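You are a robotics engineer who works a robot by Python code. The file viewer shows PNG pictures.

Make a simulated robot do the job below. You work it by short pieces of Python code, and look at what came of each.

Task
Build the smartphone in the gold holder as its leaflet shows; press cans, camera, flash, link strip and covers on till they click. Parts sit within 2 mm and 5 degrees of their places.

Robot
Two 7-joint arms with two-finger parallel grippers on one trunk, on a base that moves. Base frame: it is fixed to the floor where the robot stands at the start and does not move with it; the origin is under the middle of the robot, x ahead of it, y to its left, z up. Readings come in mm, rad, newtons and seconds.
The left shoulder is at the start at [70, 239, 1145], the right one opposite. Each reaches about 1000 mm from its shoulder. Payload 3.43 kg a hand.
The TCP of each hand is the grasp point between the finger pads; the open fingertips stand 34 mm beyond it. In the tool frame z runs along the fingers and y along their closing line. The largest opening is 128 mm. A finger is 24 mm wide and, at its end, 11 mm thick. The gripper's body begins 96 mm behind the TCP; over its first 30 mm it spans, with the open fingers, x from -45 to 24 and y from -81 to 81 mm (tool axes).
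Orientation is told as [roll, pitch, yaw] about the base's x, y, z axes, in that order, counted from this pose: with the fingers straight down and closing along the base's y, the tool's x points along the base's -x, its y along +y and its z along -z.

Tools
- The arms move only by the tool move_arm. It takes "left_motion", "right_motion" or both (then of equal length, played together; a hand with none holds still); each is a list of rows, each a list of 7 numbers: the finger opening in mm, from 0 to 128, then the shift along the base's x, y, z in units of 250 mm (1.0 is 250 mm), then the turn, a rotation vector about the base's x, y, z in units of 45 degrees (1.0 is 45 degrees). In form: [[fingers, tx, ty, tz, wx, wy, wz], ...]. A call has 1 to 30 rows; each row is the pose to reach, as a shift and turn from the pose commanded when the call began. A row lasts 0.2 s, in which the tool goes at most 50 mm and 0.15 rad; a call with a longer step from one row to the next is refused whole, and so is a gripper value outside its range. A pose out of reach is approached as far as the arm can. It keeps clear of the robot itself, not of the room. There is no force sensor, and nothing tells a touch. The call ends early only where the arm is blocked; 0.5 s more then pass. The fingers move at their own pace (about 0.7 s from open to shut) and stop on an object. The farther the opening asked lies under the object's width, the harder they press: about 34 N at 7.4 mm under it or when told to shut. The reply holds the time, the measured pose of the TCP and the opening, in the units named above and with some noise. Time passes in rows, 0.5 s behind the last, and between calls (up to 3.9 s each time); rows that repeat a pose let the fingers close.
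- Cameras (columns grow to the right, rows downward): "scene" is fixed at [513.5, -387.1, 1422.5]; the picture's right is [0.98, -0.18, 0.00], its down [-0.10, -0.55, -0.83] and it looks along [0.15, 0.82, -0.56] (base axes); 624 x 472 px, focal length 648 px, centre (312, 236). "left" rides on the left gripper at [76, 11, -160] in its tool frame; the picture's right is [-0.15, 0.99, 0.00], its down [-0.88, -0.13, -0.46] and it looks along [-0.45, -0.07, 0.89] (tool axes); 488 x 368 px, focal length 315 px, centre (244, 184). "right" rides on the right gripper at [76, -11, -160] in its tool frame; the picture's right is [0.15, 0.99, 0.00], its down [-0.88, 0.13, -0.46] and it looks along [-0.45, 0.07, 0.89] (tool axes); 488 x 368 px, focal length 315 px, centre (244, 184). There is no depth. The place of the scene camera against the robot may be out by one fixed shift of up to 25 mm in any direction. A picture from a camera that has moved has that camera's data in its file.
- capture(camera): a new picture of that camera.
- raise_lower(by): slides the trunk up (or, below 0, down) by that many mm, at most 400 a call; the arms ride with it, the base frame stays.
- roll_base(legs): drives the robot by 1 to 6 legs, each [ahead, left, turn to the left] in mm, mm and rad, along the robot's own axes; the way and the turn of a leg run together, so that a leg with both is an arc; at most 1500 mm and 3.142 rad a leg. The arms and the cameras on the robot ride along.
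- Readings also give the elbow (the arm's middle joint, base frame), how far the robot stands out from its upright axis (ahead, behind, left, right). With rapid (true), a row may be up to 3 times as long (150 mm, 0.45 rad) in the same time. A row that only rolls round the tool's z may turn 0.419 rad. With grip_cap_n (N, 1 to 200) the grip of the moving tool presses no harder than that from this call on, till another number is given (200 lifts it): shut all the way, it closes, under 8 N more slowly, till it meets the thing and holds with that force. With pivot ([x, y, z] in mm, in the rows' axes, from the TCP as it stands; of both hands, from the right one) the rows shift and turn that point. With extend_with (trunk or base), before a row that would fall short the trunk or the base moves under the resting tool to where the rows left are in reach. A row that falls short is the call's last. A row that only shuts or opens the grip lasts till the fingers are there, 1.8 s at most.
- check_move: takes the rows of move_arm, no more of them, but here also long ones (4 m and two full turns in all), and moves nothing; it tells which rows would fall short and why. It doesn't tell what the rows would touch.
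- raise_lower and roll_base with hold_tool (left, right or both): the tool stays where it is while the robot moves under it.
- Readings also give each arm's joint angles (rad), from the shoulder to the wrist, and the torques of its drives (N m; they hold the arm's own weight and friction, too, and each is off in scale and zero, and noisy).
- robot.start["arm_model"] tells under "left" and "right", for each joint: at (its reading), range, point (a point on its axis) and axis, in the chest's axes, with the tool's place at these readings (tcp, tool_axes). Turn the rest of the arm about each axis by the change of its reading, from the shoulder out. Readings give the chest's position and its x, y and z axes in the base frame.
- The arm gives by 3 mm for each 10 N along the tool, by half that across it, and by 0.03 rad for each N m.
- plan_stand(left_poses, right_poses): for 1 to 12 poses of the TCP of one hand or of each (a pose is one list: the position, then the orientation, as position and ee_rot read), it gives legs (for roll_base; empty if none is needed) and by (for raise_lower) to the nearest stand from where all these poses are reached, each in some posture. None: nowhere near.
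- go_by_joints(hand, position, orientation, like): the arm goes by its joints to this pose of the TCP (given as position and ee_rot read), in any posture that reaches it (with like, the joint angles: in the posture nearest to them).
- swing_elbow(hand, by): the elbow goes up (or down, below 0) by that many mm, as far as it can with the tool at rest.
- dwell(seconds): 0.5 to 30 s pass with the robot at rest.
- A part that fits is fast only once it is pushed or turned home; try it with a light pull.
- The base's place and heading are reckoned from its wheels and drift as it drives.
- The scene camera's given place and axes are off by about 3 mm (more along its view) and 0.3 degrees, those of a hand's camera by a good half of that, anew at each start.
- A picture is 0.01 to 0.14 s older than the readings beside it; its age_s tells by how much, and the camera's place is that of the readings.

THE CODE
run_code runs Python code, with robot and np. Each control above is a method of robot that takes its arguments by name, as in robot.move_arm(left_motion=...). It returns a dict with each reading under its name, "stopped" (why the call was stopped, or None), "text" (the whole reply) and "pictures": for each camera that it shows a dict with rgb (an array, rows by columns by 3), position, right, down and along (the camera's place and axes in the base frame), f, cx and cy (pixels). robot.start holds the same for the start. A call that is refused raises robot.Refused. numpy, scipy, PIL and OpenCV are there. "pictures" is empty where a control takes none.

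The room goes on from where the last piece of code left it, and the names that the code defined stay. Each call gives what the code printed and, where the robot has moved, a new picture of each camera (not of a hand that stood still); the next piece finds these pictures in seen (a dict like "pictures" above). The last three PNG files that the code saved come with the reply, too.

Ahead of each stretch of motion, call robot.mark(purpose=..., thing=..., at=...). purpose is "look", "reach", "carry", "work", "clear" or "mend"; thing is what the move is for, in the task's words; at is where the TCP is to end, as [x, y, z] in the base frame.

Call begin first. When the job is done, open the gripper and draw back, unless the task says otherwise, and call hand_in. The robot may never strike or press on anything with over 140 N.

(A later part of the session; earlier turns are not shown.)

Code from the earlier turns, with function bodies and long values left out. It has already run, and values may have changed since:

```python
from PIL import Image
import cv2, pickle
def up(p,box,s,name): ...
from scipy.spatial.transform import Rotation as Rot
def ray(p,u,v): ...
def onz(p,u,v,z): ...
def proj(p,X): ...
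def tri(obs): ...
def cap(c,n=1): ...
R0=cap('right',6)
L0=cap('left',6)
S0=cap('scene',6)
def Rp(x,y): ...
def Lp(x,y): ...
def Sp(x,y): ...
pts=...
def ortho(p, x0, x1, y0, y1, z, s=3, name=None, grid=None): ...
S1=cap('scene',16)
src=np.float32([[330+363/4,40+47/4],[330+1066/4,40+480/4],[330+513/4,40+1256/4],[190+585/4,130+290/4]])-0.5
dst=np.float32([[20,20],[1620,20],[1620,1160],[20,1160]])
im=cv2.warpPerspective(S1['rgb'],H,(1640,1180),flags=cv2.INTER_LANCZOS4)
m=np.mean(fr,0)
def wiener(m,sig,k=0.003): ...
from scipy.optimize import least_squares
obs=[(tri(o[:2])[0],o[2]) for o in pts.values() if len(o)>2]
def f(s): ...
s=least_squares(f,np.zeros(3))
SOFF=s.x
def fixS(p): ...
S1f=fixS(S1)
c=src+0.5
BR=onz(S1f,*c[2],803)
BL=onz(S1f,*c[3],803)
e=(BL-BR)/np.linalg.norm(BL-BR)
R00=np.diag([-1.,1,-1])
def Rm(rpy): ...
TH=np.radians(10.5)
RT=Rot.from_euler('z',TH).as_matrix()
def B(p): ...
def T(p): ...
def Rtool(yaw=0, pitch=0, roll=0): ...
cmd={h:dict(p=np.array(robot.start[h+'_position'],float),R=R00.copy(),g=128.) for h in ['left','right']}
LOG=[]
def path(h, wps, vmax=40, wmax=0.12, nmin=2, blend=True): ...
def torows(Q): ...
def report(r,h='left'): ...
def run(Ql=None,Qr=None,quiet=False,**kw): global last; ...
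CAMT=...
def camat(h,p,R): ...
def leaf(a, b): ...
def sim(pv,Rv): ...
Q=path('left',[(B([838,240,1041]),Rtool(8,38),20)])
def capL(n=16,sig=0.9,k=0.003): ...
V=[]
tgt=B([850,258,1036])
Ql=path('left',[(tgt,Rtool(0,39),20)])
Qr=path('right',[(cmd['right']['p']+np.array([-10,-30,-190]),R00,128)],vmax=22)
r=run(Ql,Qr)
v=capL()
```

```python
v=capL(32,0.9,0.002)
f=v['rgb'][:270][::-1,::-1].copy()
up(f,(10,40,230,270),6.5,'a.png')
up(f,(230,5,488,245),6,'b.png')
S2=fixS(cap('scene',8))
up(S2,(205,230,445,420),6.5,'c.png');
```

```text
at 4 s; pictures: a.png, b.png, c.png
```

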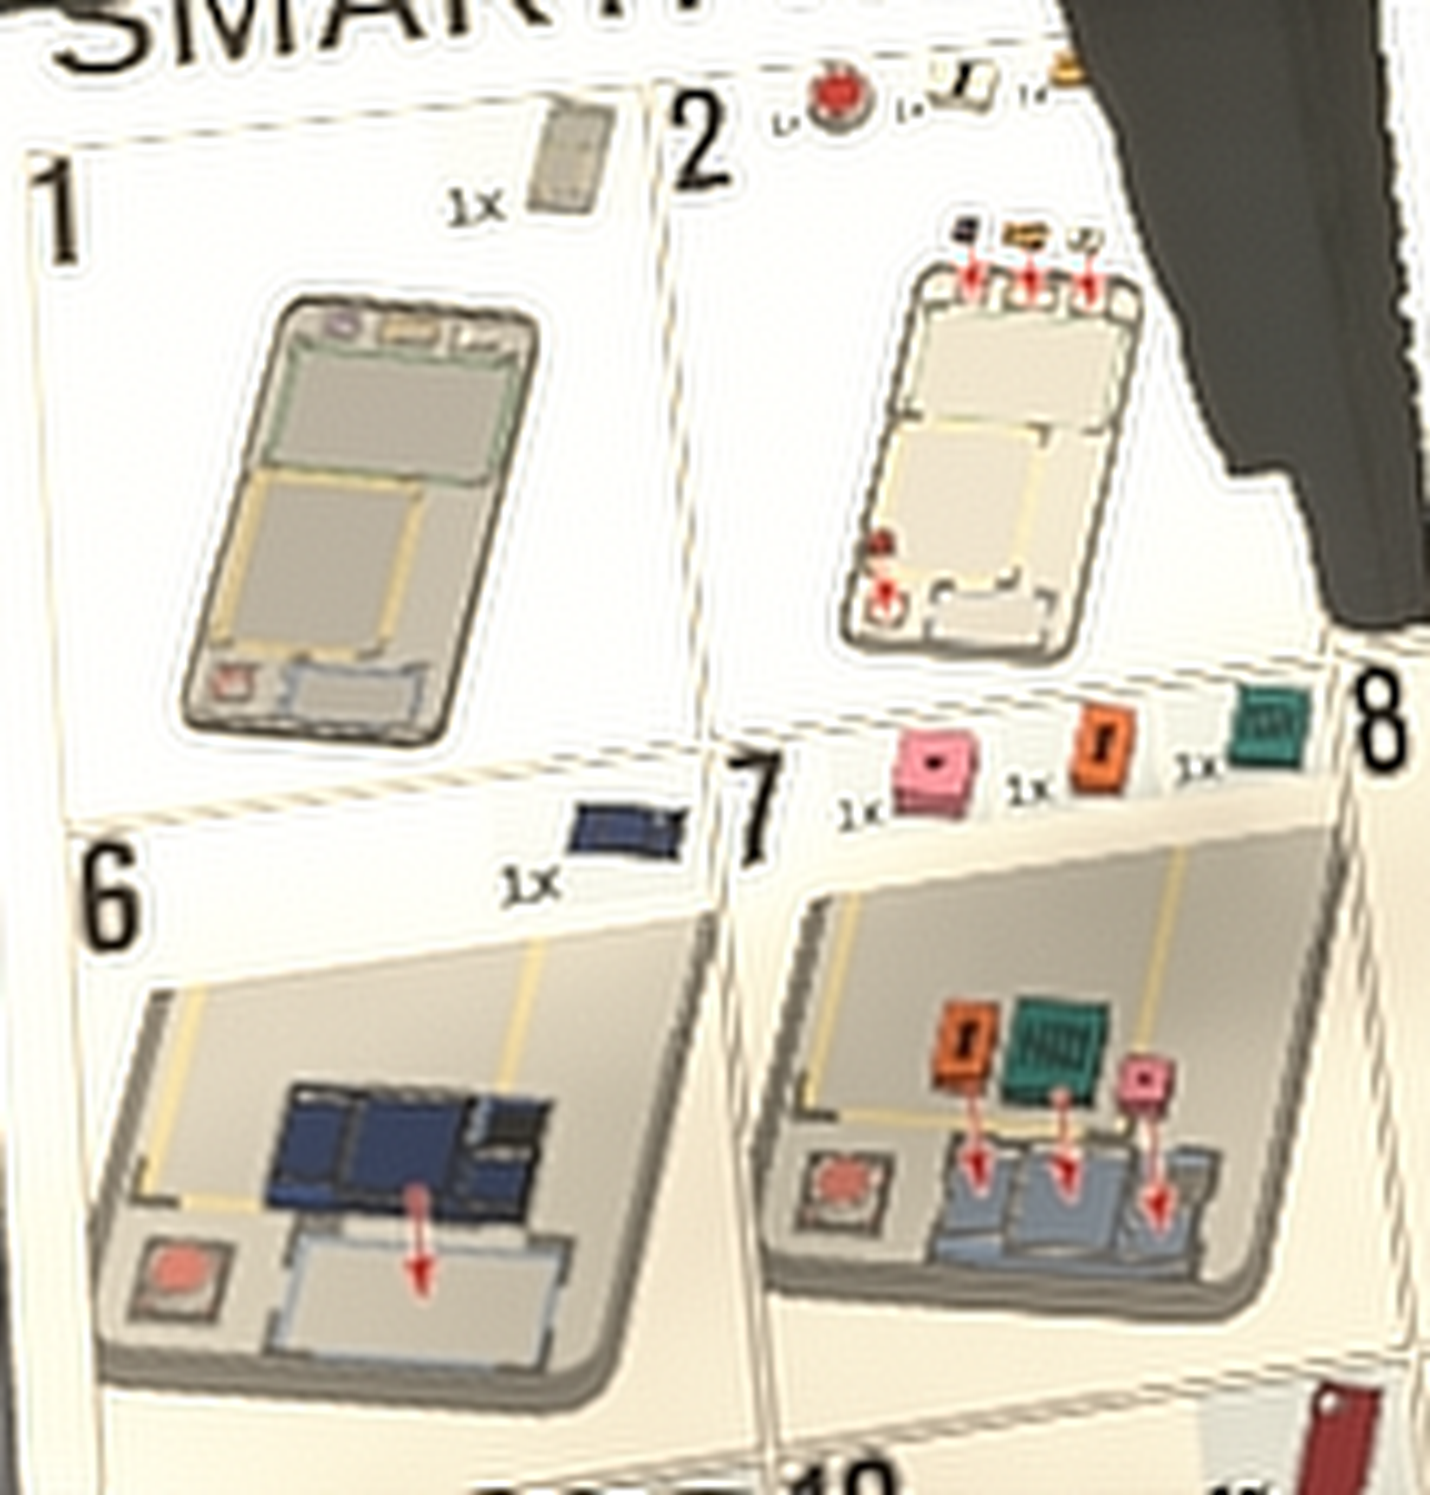

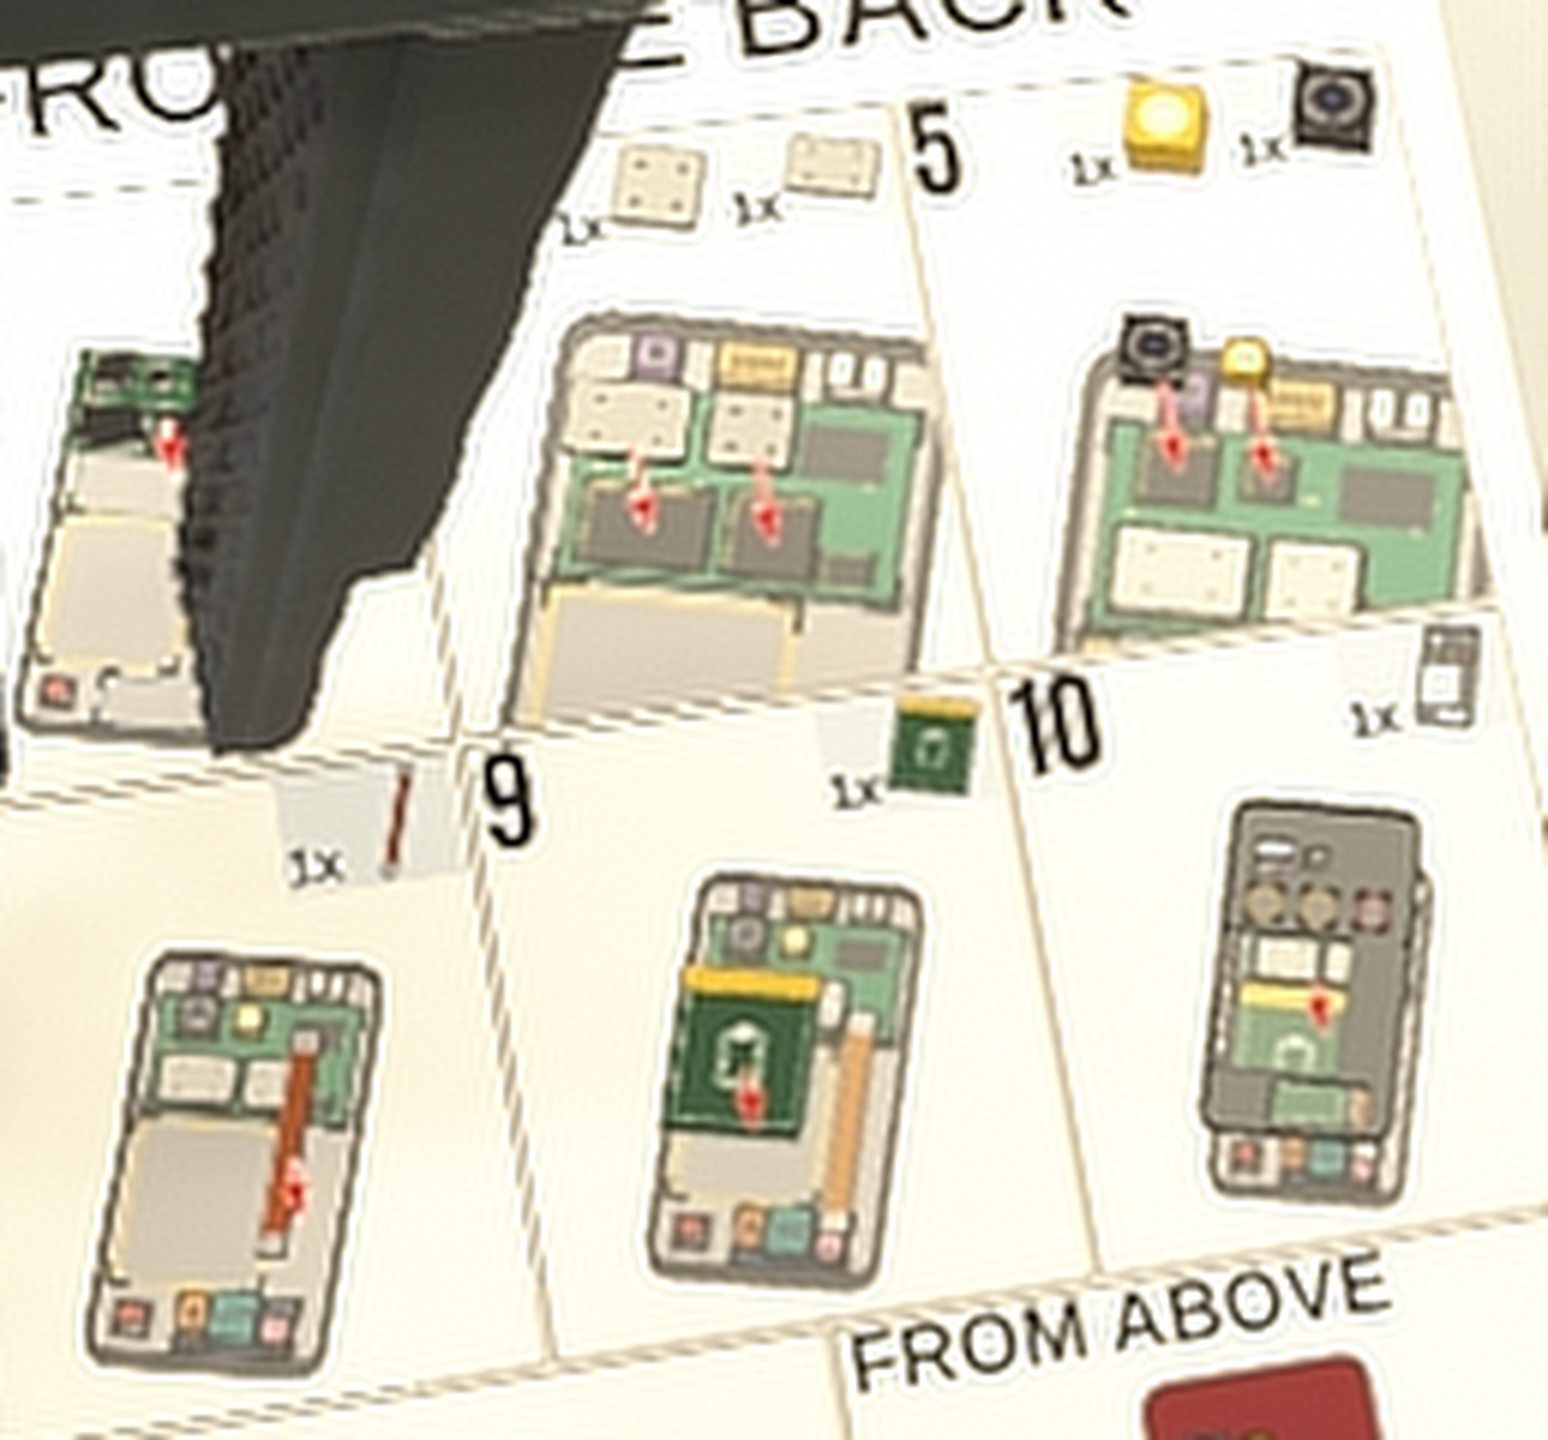

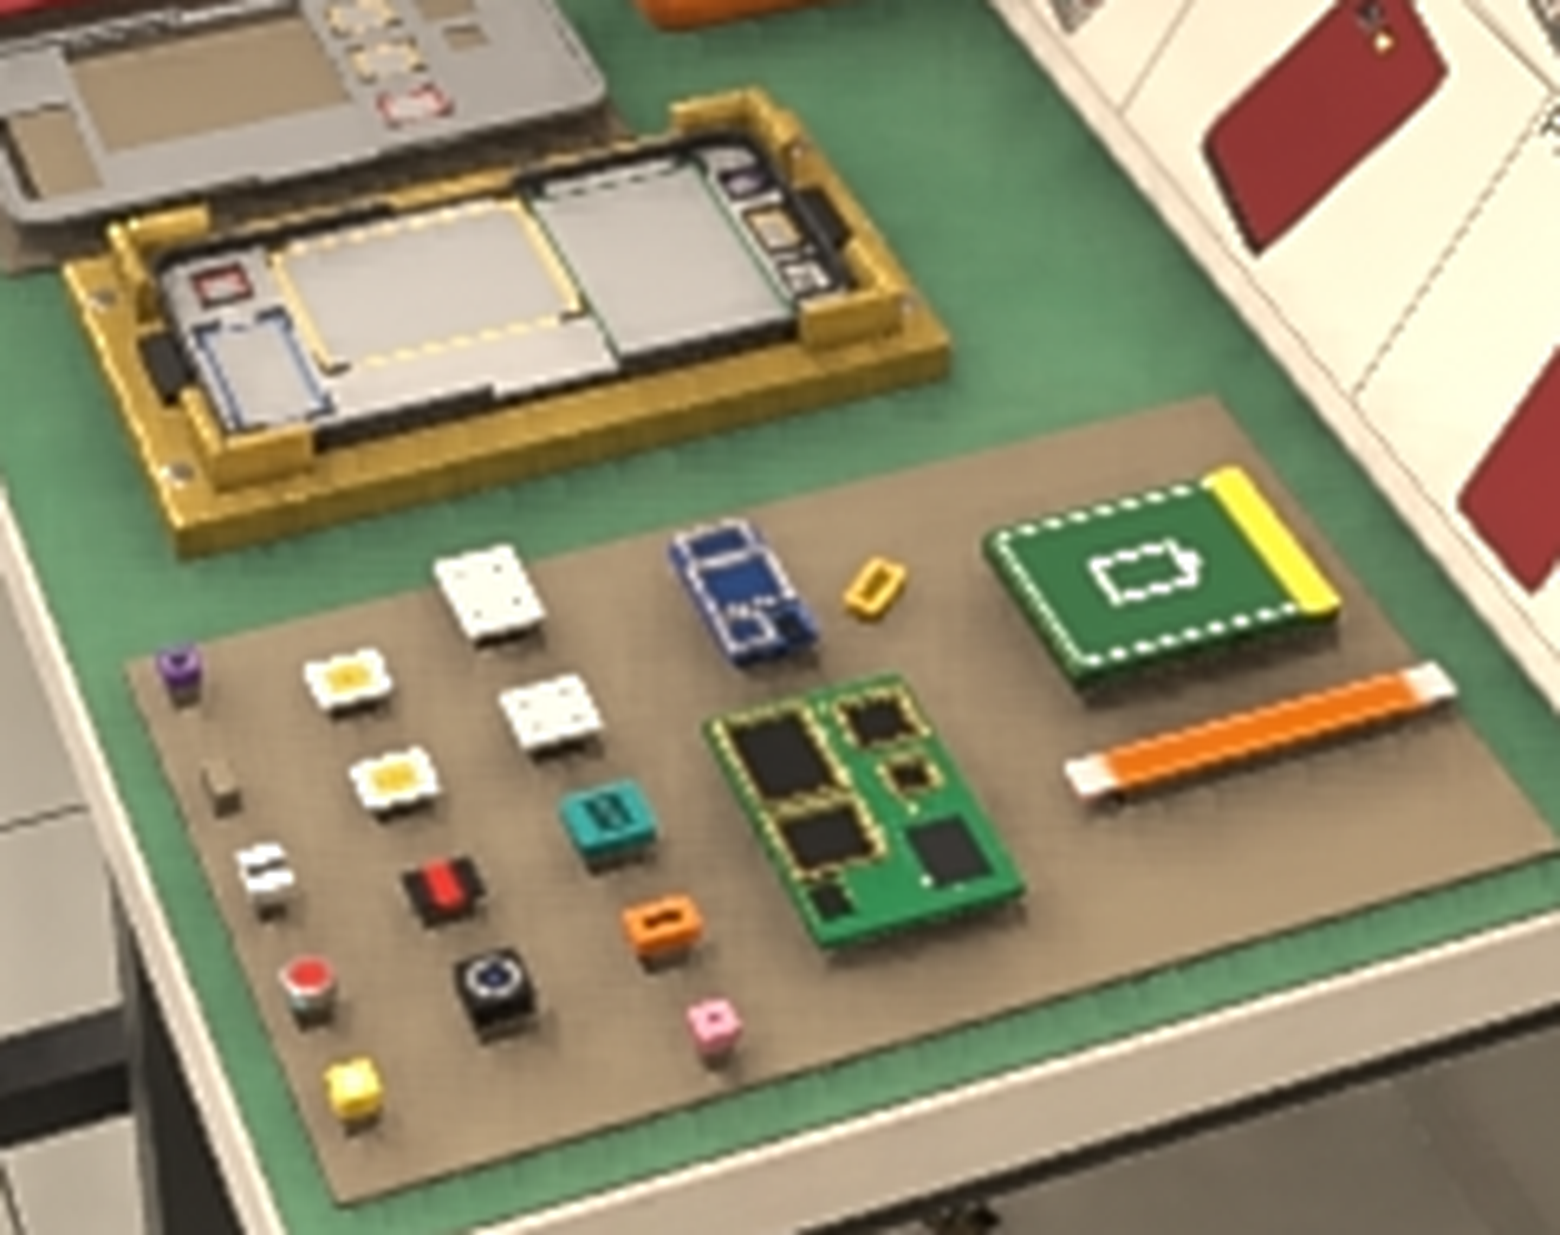

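```python
def mv(wps,h='left',**kw):
    pk={k:kw.pop(k) for k in ['vmax','wmax','nmin','blend'] if k in kw}
    hold=kw.pop('hold',0)
    Q=path(h,wps,**pk)
    if hold: Q=np.vstack([Q]+[Q[-1:]]*hold)
    return run(Q,None,**kw) if h=='left' else run(None,Q,**kw)
def flip(p,box=(0,0,488,270),s=3,name='a.png'):
    im=Image.fromarray(p['rgb']).crop(box);im=im.resize((int(im.width*s),int(im.height*s)),Image.LANCZOS).rotate(180);im.save(name)
tgt=B([782,325,915])
robot.mark(purpose='look',thing='leaflet',at=tgt.tolist())
r=mv([(tgt,Rtool(0,17),20)])
v=capL(24)
flip(v)
flip(v,(290,90,430,230),8,'b.png')
```

```text
left t 6.0 T [779.75 322.09 916.3 ] err [-2.25 -2.91  1.3 ] roterr(deg) [ 0.   -0.02  0.21] gap 20.2 stopped None
at 6 s; pictures: scene, left, a.png, b.png
```

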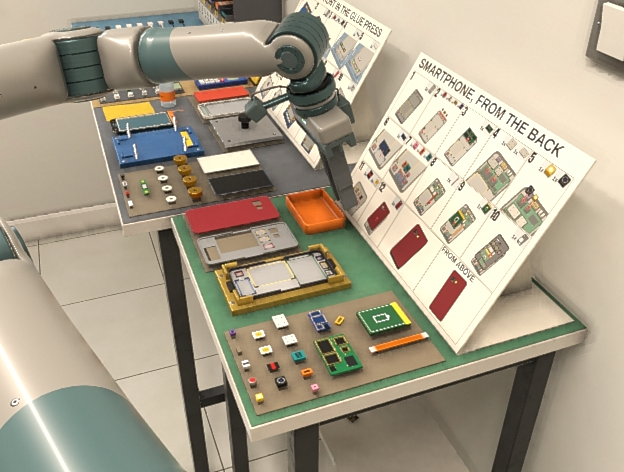

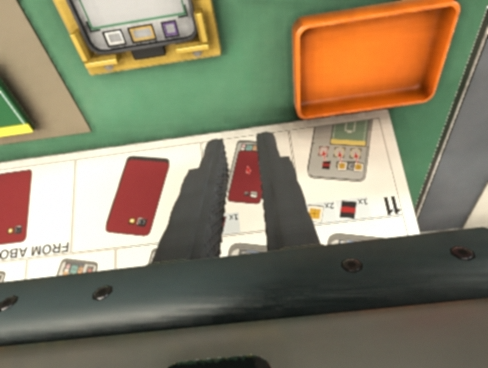

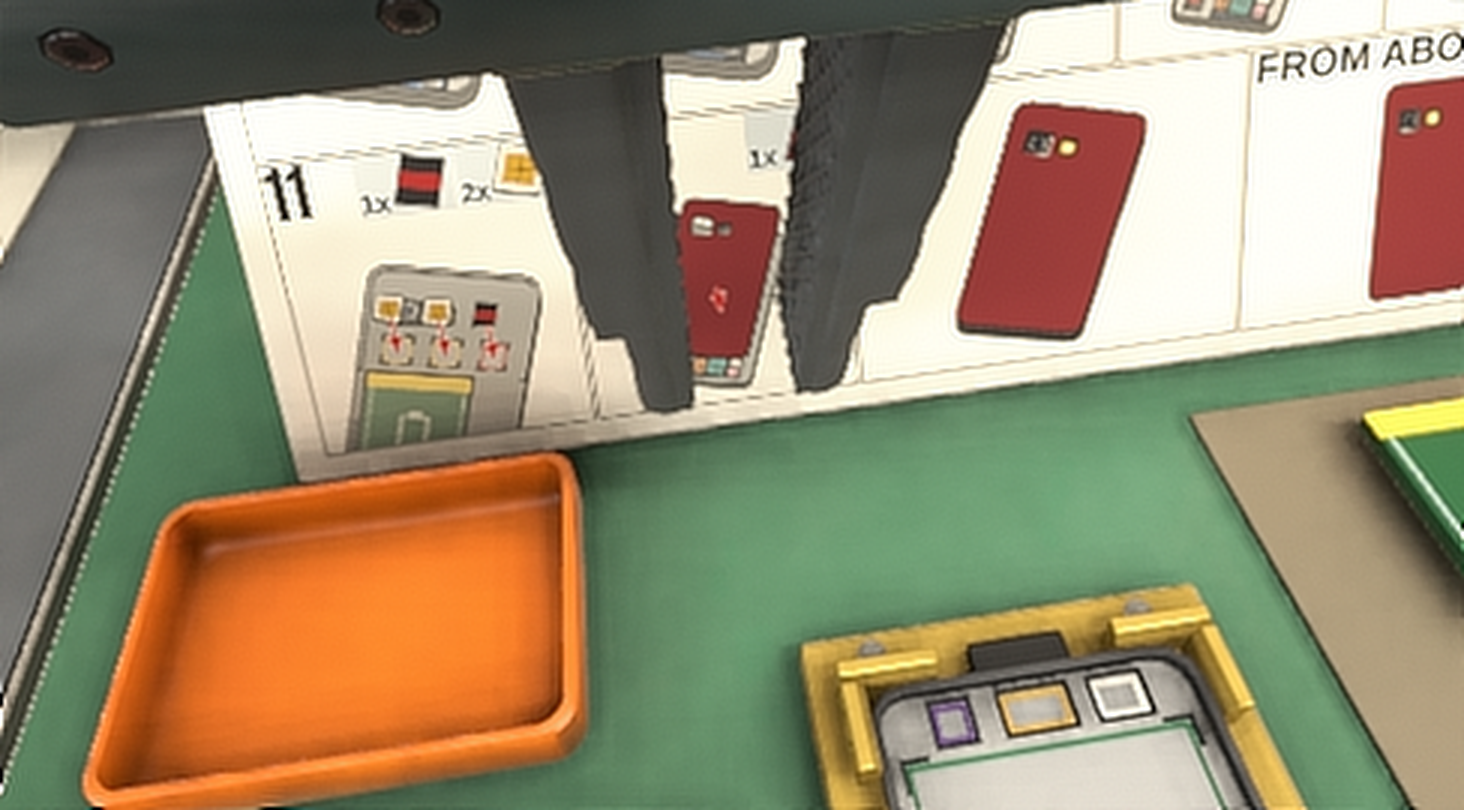

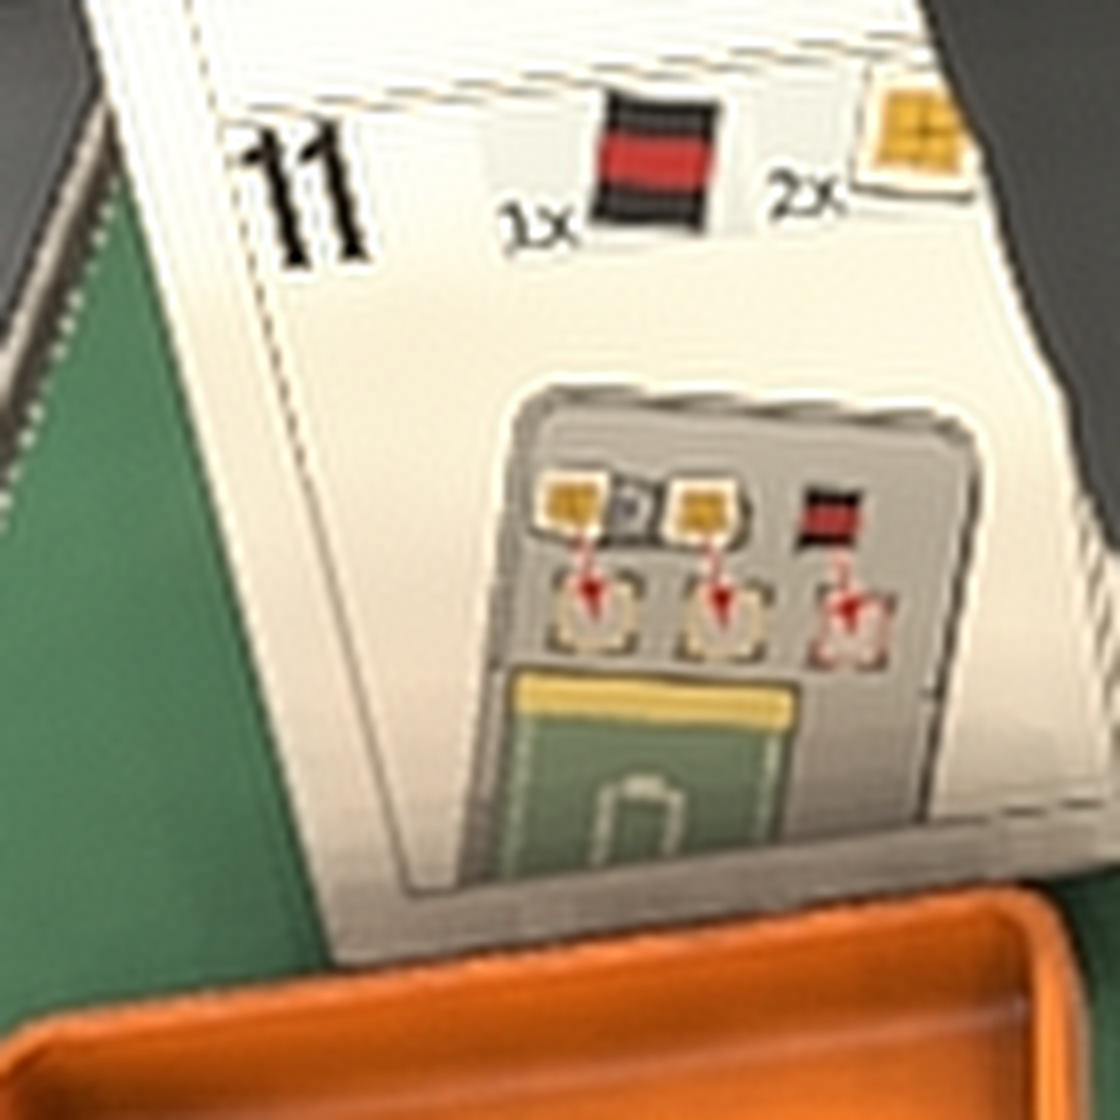

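```python
tgt=B([650,200,880])
robot.mark(purpose='reach',thing='vibration motor',at=B([556,75,845]).tolist())
r=mv([(tgt,Rtool(0,0),20)])
v=capL(24)
flip(v)
def orthoT(p,u0,u1,v0,v1,z,s=6,name=None,grid=10,key='rgb'):
    xs=u1-(np.arange(int((u1-u0)*s))+.5)/s; ys=v1-(np.arange(int((v1-v0)*s))+.5)/s
    X=np.stack(list(np.meshgrid(xs,ys,indexing='ij'))+[np.full((len(xs),len(ys)),float(z))],-1)@RT.T
    uv=(proj(p,X)-0.5).astype(np.float32)
    im=cv2.remap(p[key],uv[...,0],uv[...,1],cv2.INTER_LANCZOS4)
    if grid:
        for x in np.arange(np.ceil(u0/grid)*grid,u1,grid):
            r=int(round((u1-x)*s)); cv2.line(im,(0,r),(8,r),(255,0,255),1); cv2.putText(im,'%d'%x,(10,r+4),0,0.4,(255,0,255),1)
        for y in np.arange(np.ceil(v0/grid)*grid,v1,grid):
            c=int(round((v1-y)*s)); cv2.line(im,(c,0),(c,8),(255,0,255),1); cv2.putText(im,'%d'%y,(c-12,20),0,0.4,(255,0,255),1)
    if name: Image.fromarray(im).save(name)
    return im
orthoT(v,555,765,215,345,812,7,'b.png')
orthoT(v,540,770,20,200,812,6,'c.png');
for q in V: print(q['R'].T@(q['position']-q['tcp']))
```

```text
left t 7.9 T [648.46 197.03 882.5 ] err [-1.54 -2.97  2.5 ] roterr(deg) [ 0.    0.   -0.01] gap 20.2 stopped None
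[  76.08   10.94 -159.92]
[  76.08   10.94 -159.92]
[  76.89   13.36 -159.17]
[  77.1    12.03 -159.4 ]
at 8 s; pictures: scene, left, a.png, b.png, c.png
```

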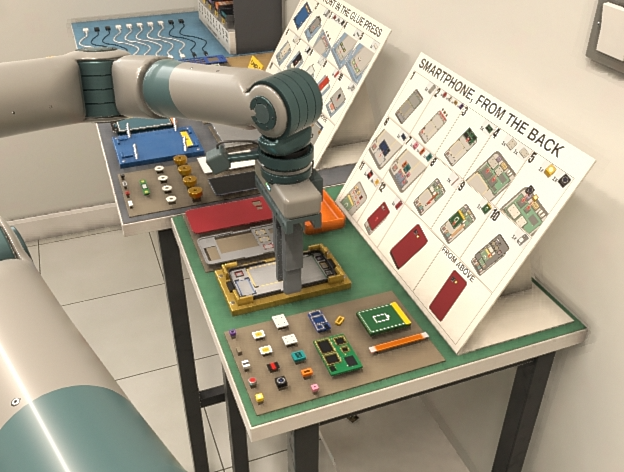

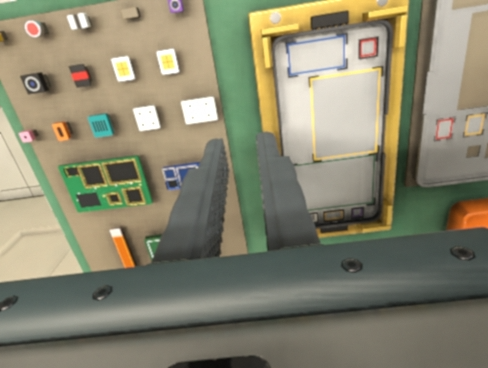

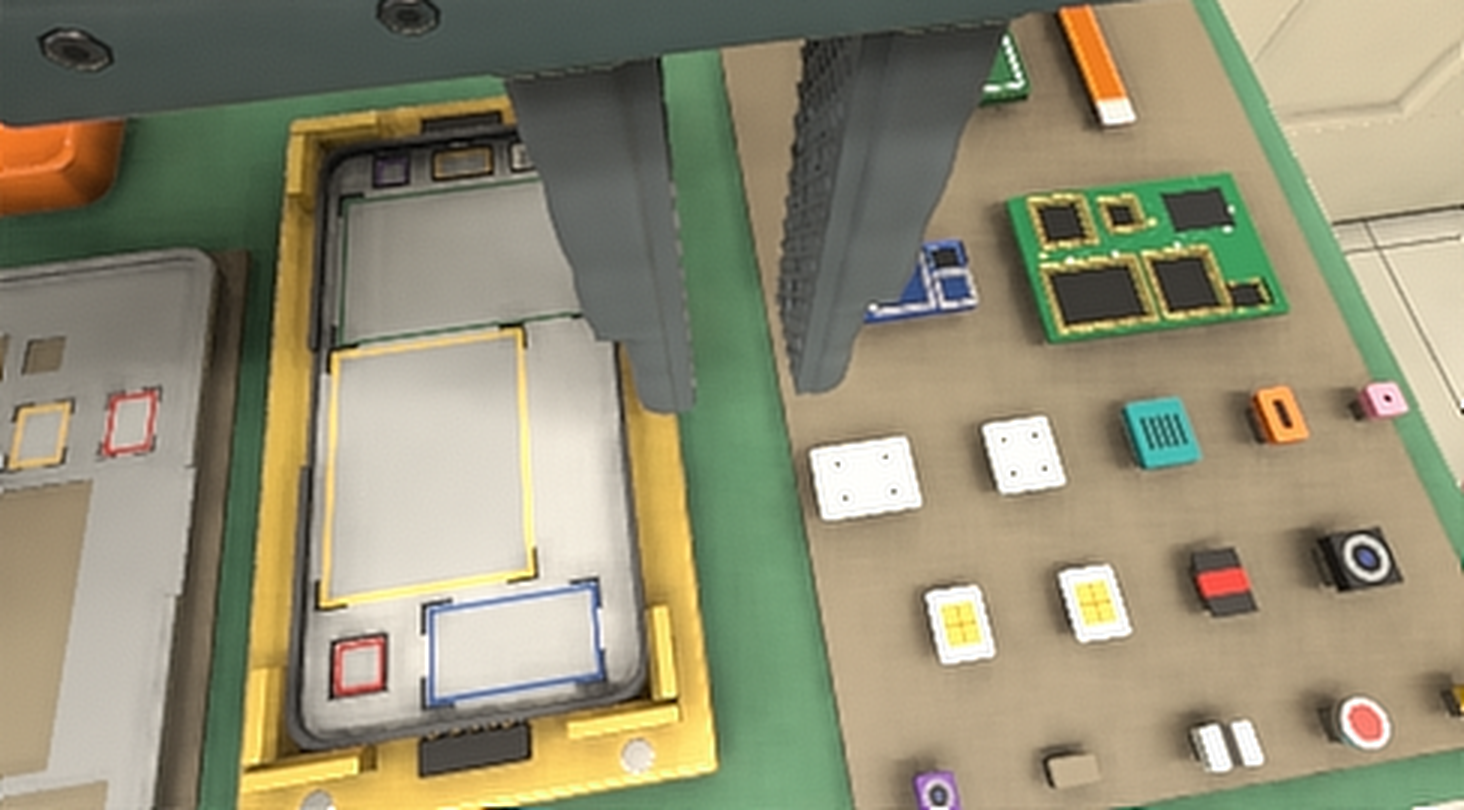

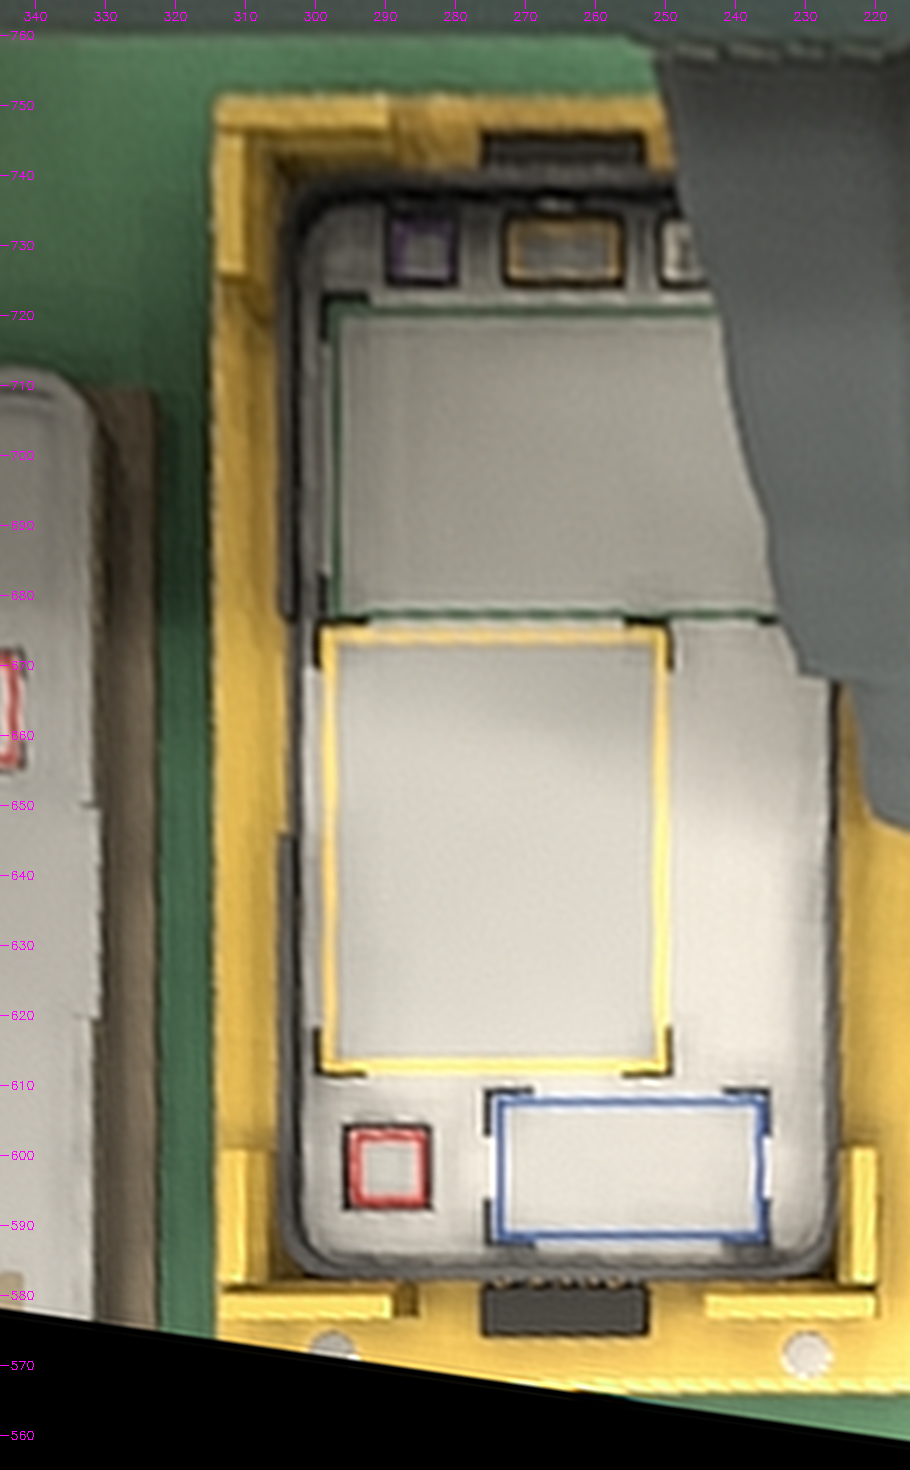

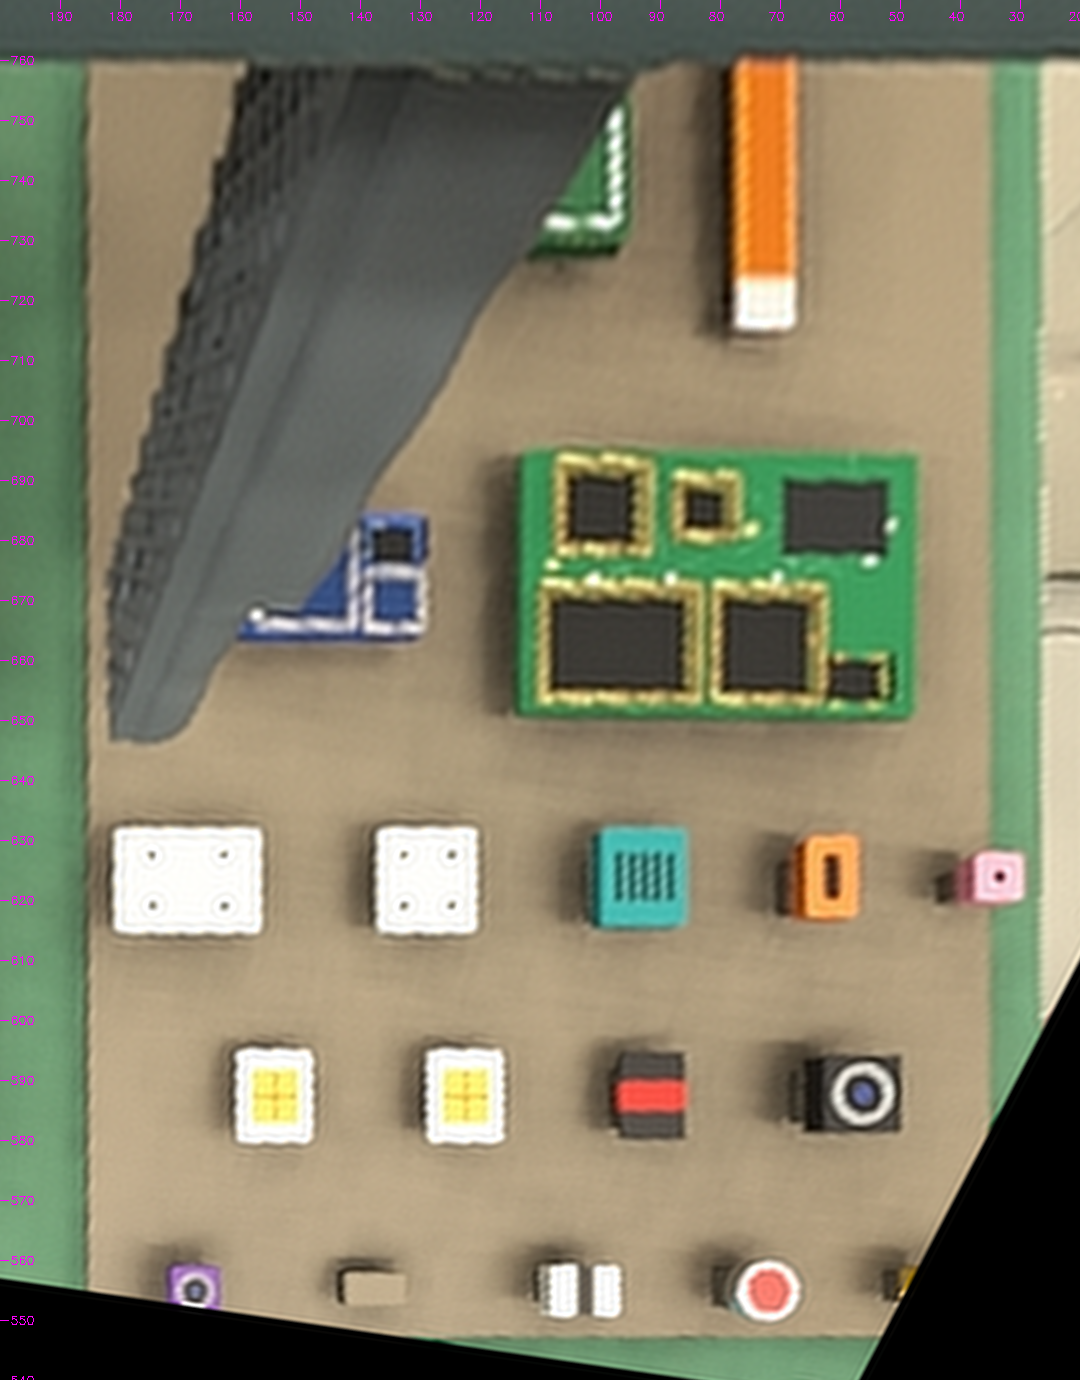

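```python
from scipy import ndimage as ndi
def patch(p,c,hu,hv,s=3,key='rgb'):
    xs=c[0]+np.arange(-hu,hu+1e-6,1/s)[::-1]; ys=c[1]+np.arange(-hv,hv+1e-6,1/s)[::-1]
    X=np.stack(list(np.meshgrid(xs,ys,indexing='ij'))+[np.full((len(xs),len(ys)),float(c[2]))],-1)@RT.T
    uv=(proj(p,X)-0.5).astype(np.float32)
    ok=(uv[...,0]>0.5)&(uv[...,0]<p[key].shape[1]-1.5)&(uv[...,1]>0.5)&(uv[...,1]<p[key].shape[0]-1.5)
    return cv2.remap(p[key].astype(np.float32),uv[...,0],uv[...,1],cv2.INTER_LANCZOS4,borderMode=cv2.BORDER_REPLICATE),ok.mean()
def prep(a,s): return cv2.GaussianBlur(a,(0,0),0.45*s)-cv2.GaussianBlur(a,(0,0),3.0*s)
def match(ref,cref,p,c,hu,hv,rng=4,s=4):
    a,_=patch(ref,cref,hu+3,hv+3,s);b,ok=patch(p,c,hu+rng+3,hv+rng+3,s)
    if patch(p,c,hu,hv,1)[1]<1: return None
    a=prep(a,s)[3*s:-3*s,3*s:-3*s];b=prep(b,s)[3*s:-3*s,3*s:-3*s]
    m=cv2.matchTemplate(b,a,cv2.TM_CCOEFF_NORMED);i,j=np.unravel_index(m.argmax(),m.shape)
    if i in(0,m.shape[0]-1) or j in(0,m.shape[1]-1): return None
    di=0.5*(m[i-1,j]-m[i+1,j])/(m[i-1,j]-2*m[i,j]+m[i+1,j]);dj=0.5*(m[i,j-1]-m[i,j+1])/(m[i,j-1]-2*m[i,j]+m[i,j+1])
    d=np.array([-(i+di-rng*s)/s,-(j+dj-rng*s)/s,0])
    return proj(p,B(np.array(c)+d)),float(m[i,j]),d
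Lf=dict(L0);Lf['rgb']=np.clip(wiener(m,0.9),0,255).round().astype(np.uint8);Lf['raw']=m
R0['rgb']=R0['rgb']
v3=V[3]
seeds={'motor':(555,72,4,4),'white':(555,103.5,4,6),'purple':(555,167.5,2.5,3),'sim1':(587.5,154.5,7,6),'sim2':(587.5,122.5,7,6),'sd':(587.5,91.5,5,4),'cam':(588,56.5,5,5),
'canL':(623.5,169,9,12),'canS':(623.5,129,9,8),'teal':(624,92.5,6,6),'orange':(624,61.3,5,3),'pink':(624,33.5,3,3),'mbchip':(684,61,8,10),'mbcan':(663,97,10,13),'mbcam':(686,99.5,8,8),
'pk_motor':(598.5,289.7,7,7),'pk_sub1':(608,273,4,5),'pk_sub2':(608,237,4,5),'pk_bat':(613,251,5,5),'pk_bat2':(675,251,5,5),'pk_purple':(729.5,285,5,6),'pk_ear':(729.5,264.5,5,9),'screwR':(571.5,230,4,4),'sdpk':(664,346,9,6)}
for k,(u,vv,hu,hv) in seeds.items():
    uv=proj(v3,B([u,vv,812]));o=[(v3,*uv)];t=''
    for nm,p in [('L0',Lf),('R0',R0),('S',S2),('V2',V[2])]:
        q=match(v3,(u,vv,812),p,(u,vv,812),hu,hv,5)
        if q and q[1]>0.6: o.append((p,*q[0]));t+=' %s %.2f (%.1f %.1f)'%(nm,q[1],*q[2][:2])
    if len(o)>1:
        X,e=tri(o);print(k,T(X),e,t)
```

```text
motor [556.41  72.53 813.4 ] [1.33, 0.74, 1.9, 0.98]  L0 0.75 (2.0 0.1) R0 0.71 (4.4 0.9) S 0.75 (0.8 1.2)
white [555.03 105.01 812.4 ] [1.22, 1.91, 3.47, 1.11]  L0 0.95 (1.9 0.3) R0 0.83 (-2.8 3.5) S 0.93 (0.9 1.1)
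purple [555.79 167.99 813.44] [0.71, 1.04, 0.36]  L0 0.83 (2.0 -0.2) S 0.79 (0.7 2.0)
sim1 [588.53 154.21 809.51] [0.9, 0.88, 0.03]  L0 0.91 (1.2 1.6) S 0.90 (0.4 -2.8)
sim2 [588.6  121.7  809.21] [0.94, 0.9, 0.07]  L0 0.93 (1.2 1.5) S 0.91 (0.4 -3.6)
sd [588.77  89.96 809.68] [1.13, 0.75, 1.62, 0.58]  L0 0.87 (1.0 1.1) R0 0.80 (1.2 -3.3) S 0.86 (0.2 -3.2)
cam [588.73  57.92 813.55] [0.92, 0.81, 0.14]  L0 0.70 (1.8 0.5) S 0.77 (1.3 2.9)
canL [624.41 168.68 810.67] [0.59, 0.59]  S 0.87 (1.1 -1.5)
canS [624.53 128.25 810.17] [0.6, 0.6]  S 0.84 (1.1 -2.4)
teal [624.42  92.85 812.95] [0.62, 0.62]  S 0.66 (1.4 1.5)
orange [625.14  61.93 812.98] [1.34, 0.53, 1.62, 0.73]  L0 0.92 (1.5 0.4) R0 0.92 (3.9 1.6) S 0.93 (1.2 0.7)
pink [625.25  34.03 812.7 ] [1.39, 0.55, 1.42, 0.64]  L0 0.76 (1.7 0.4) R0 0.89 (3.6 1.2) S 0.89 (1.3 0.4)
mbchip [685.98  59.93 811.36] [1.52, 1.57, 0.57]  R0 0.78 (3.5 -0.6) S 0.91 (1.8 -2.3)
mbcan [664.31  96.52 812.33] [1.39, 1.44, 0.44]  R0 0.81 (3.5 0.0) S 0.88 (1.4 -0.6)
mbcam [687.47  99.06 812.01] [1.34, 1.15, 0.48]  R0 0.78 (3.1 0.1) S 0.79 (1.8 -0.8)
pk_motor [599.26 288.88 814.76] [1.07, 0.76, 1.42, 0.43]  L0 0.88 (1.7 -0.9) R0 0.85 (4.0 0.7) S 0.82 (1.3 3.3)
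pk_sub1 [608.66 272.32 815.21] [1.15, 0.81, 1.54, 0.4]  L0 0.89 (1.7 -1.0) R0 0.87 (4.5 1.3) S 0.80 (1.4 3.9)
pk_sub2 [608.39 236.85 814.35] [0.76, 0.47, 0.3]  L0 0.76 (1.5 -1.1) S 0.86 (1.5 2.9)
pk_bat [613.48 250.82 814.25] [0.88, 0.72, 0.17]  L0 0.81 (1.9 -1.0) S 0.67 (1.4 2.8)
pk_bat2 [675.15 250.79 814.08] [0.99, 0.3, 0.69]  L0 0.83 (1.4 -1.1) S 0.74 (1.8 2.9)
pk_purple [729.18 284.42 814.15] [0.95, 0.75, 1.31, 1.12]  L0 0.86 (1.8 -1.2) S 0.75 (2.3 2.9) V2 0.90 (-0.8 -1.1)
pk_ear [729.19 263.99 813.88] [0.82, 0.69, 1.38, 1.27]  L0 0.79 (1.6 -1.2) S 0.74 (2.2 2.4) V2 0.88 (-1.1 -1.1)
screwR [571.56 230.75 810.82] [0.65, 0.97, 0.86]  L0 0.72 (0.6 1.7) S 0.62 (-1.0 -0.2)
sdpk [665.48 347.09 810.83] [0.93, 0.33, 0.61]  L0 0.82 (1.3 1.4) S 0.74 (1.7 0.1)
at 8 s; pictures: none, as the robot has not moved
```

```python
flip(V[3],(245,0,415,110),9,'a.png')
flip(V[2],(60,0,230,80),9,'b.png')
up(S2,(210,238,360,322),10,'c.png');
```

```text
at 8 s; pictures: a.png, b.png, c.png
```

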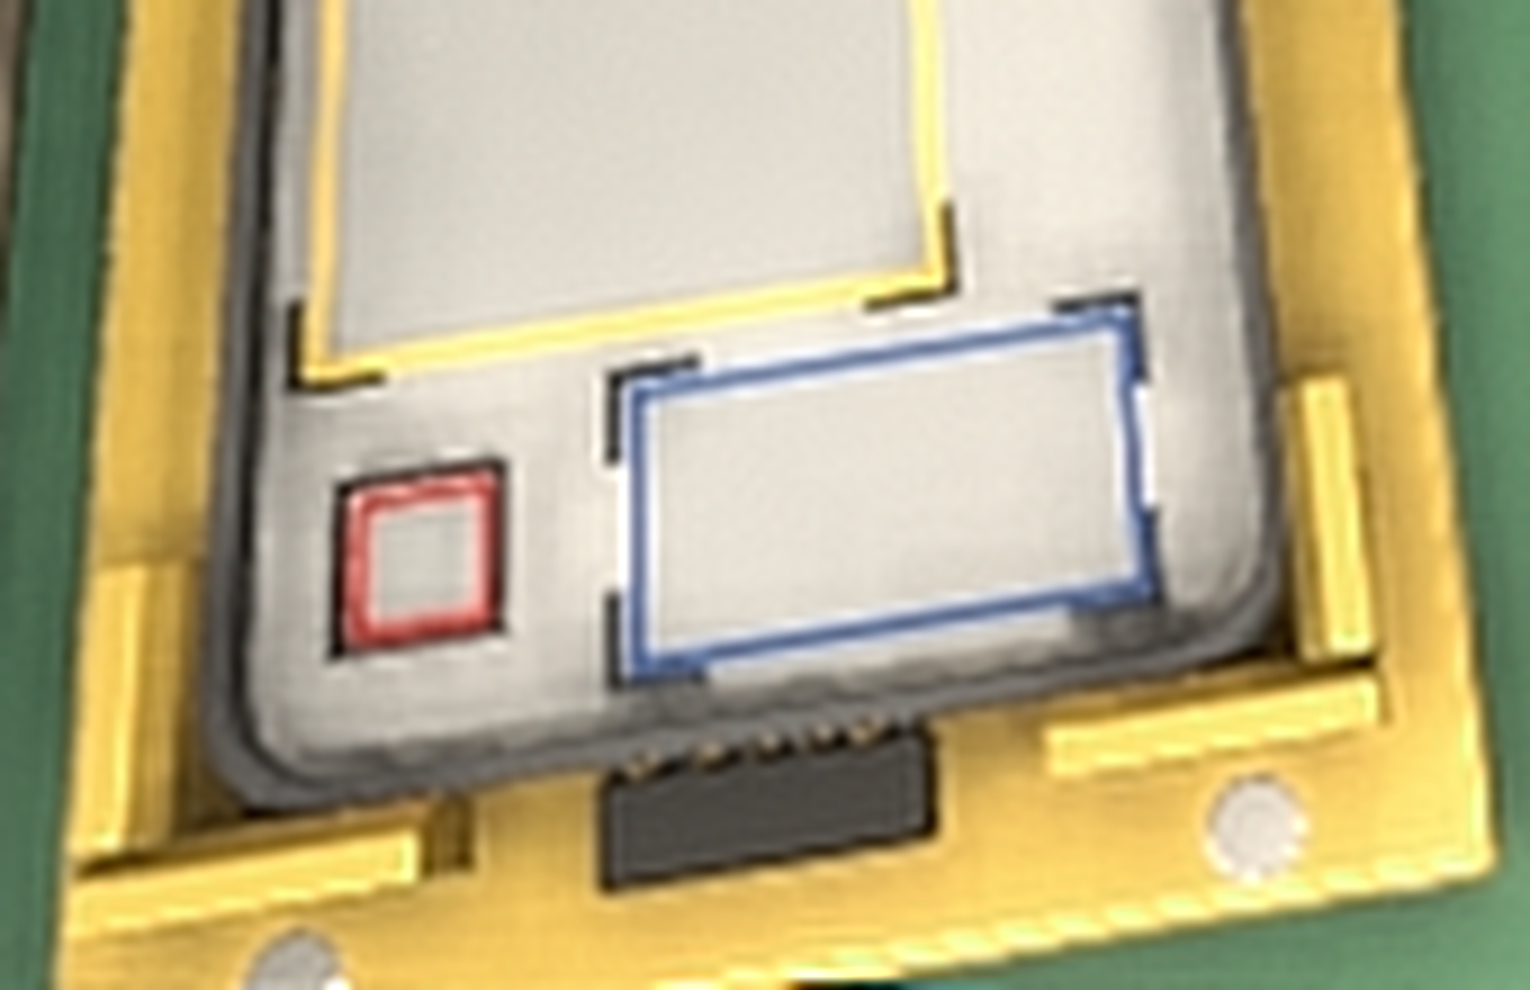

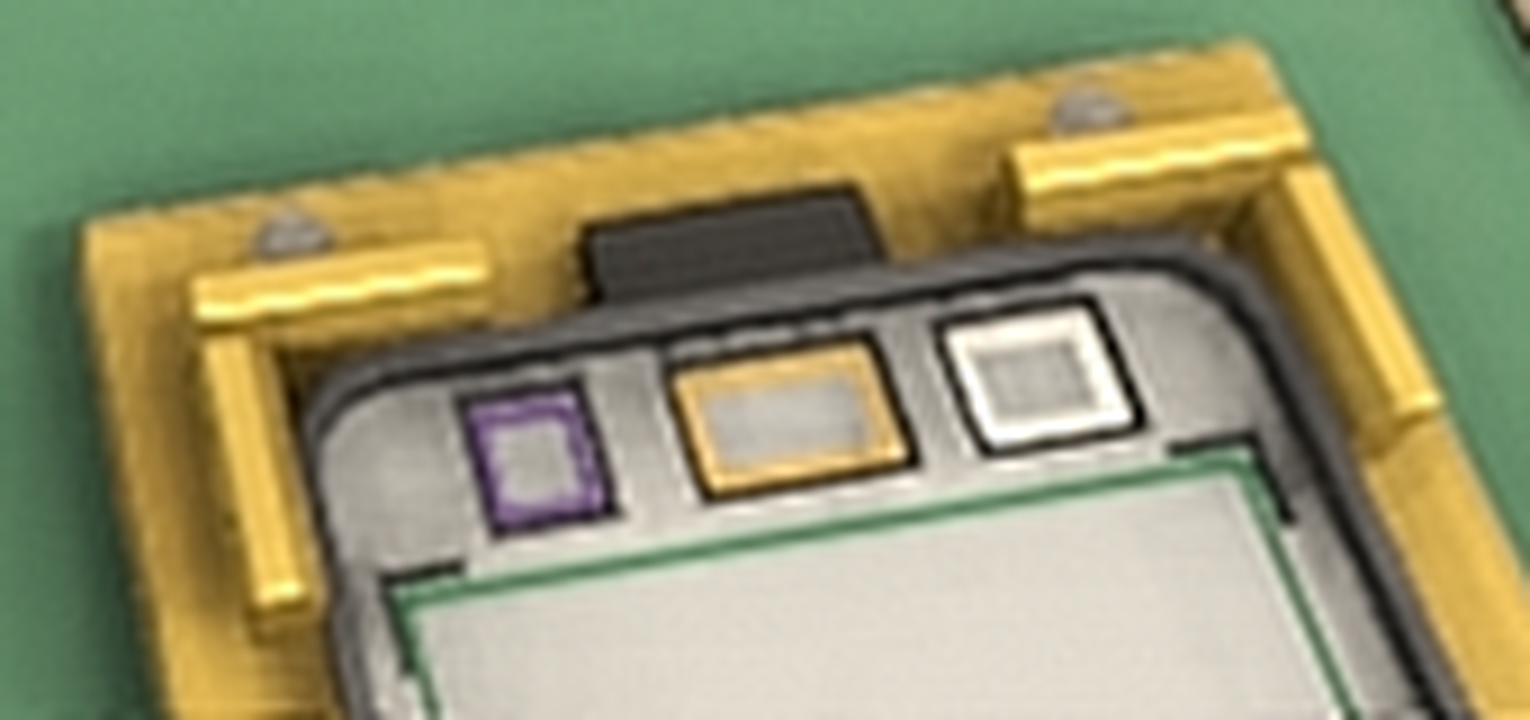

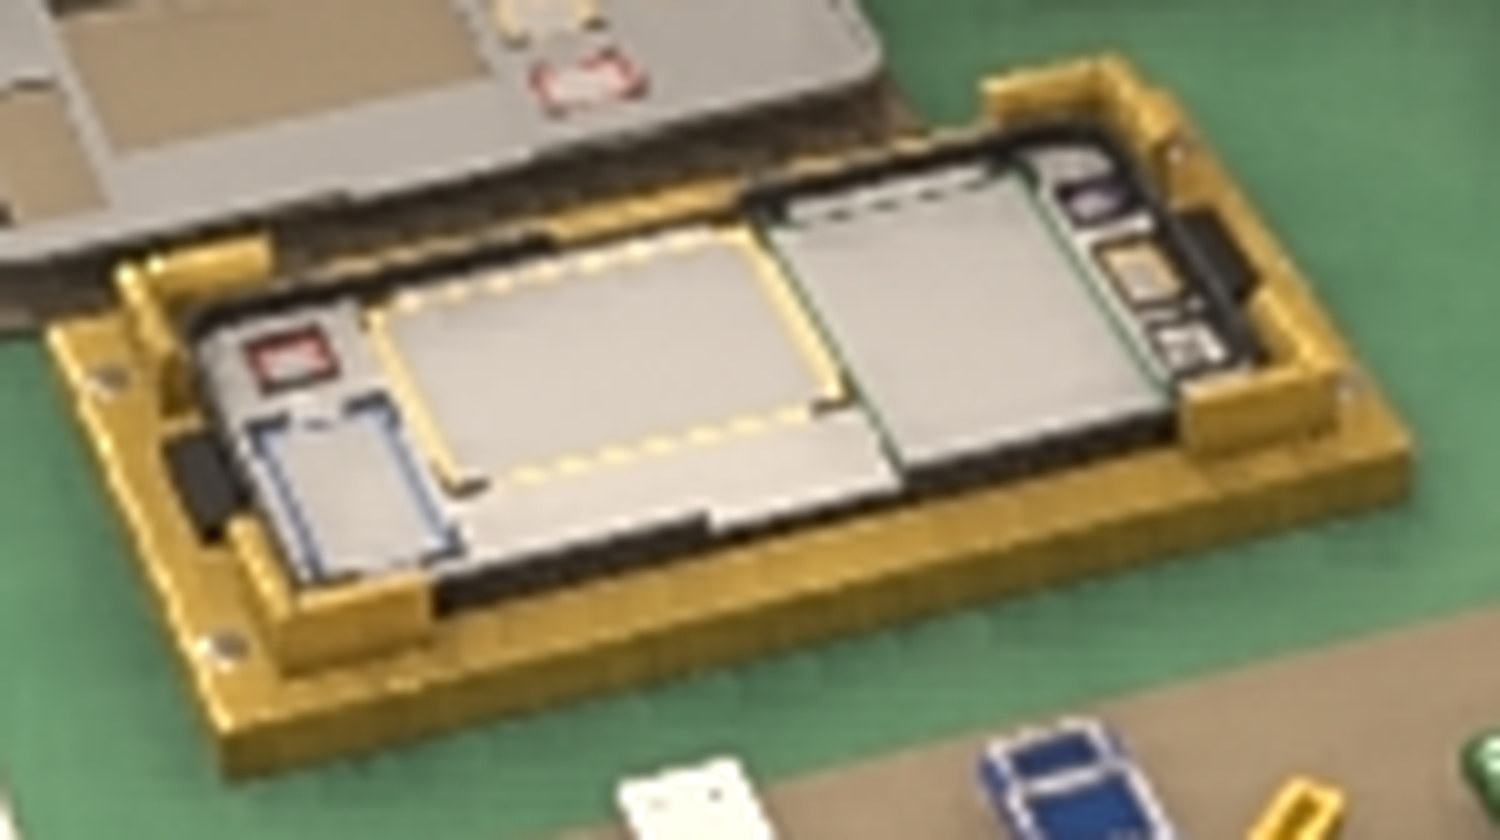

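```python
tgt=B([557,76,862])
r=mv([(tgt,Rtool(0,0),18)])
v=capL(24)
flip(v)
orthoT(v,535,700,20,190,813,7,'b.png');
print(v['R'].T@(v['position']-v['tcp']),T(v['position']))
```

```text
left t 9.6 T [554.14  73.34 863.9 ] err [-2.86 -2.66  1.9 ] roterr(deg) [-0.    0.11  0.1 ] gap 18.5 stopped None
[  76.68   11.65 -158.25] [ 477.76   84.86 1022.3 ]
at 10 s; pictures: scene, left, a.png, b.png
```

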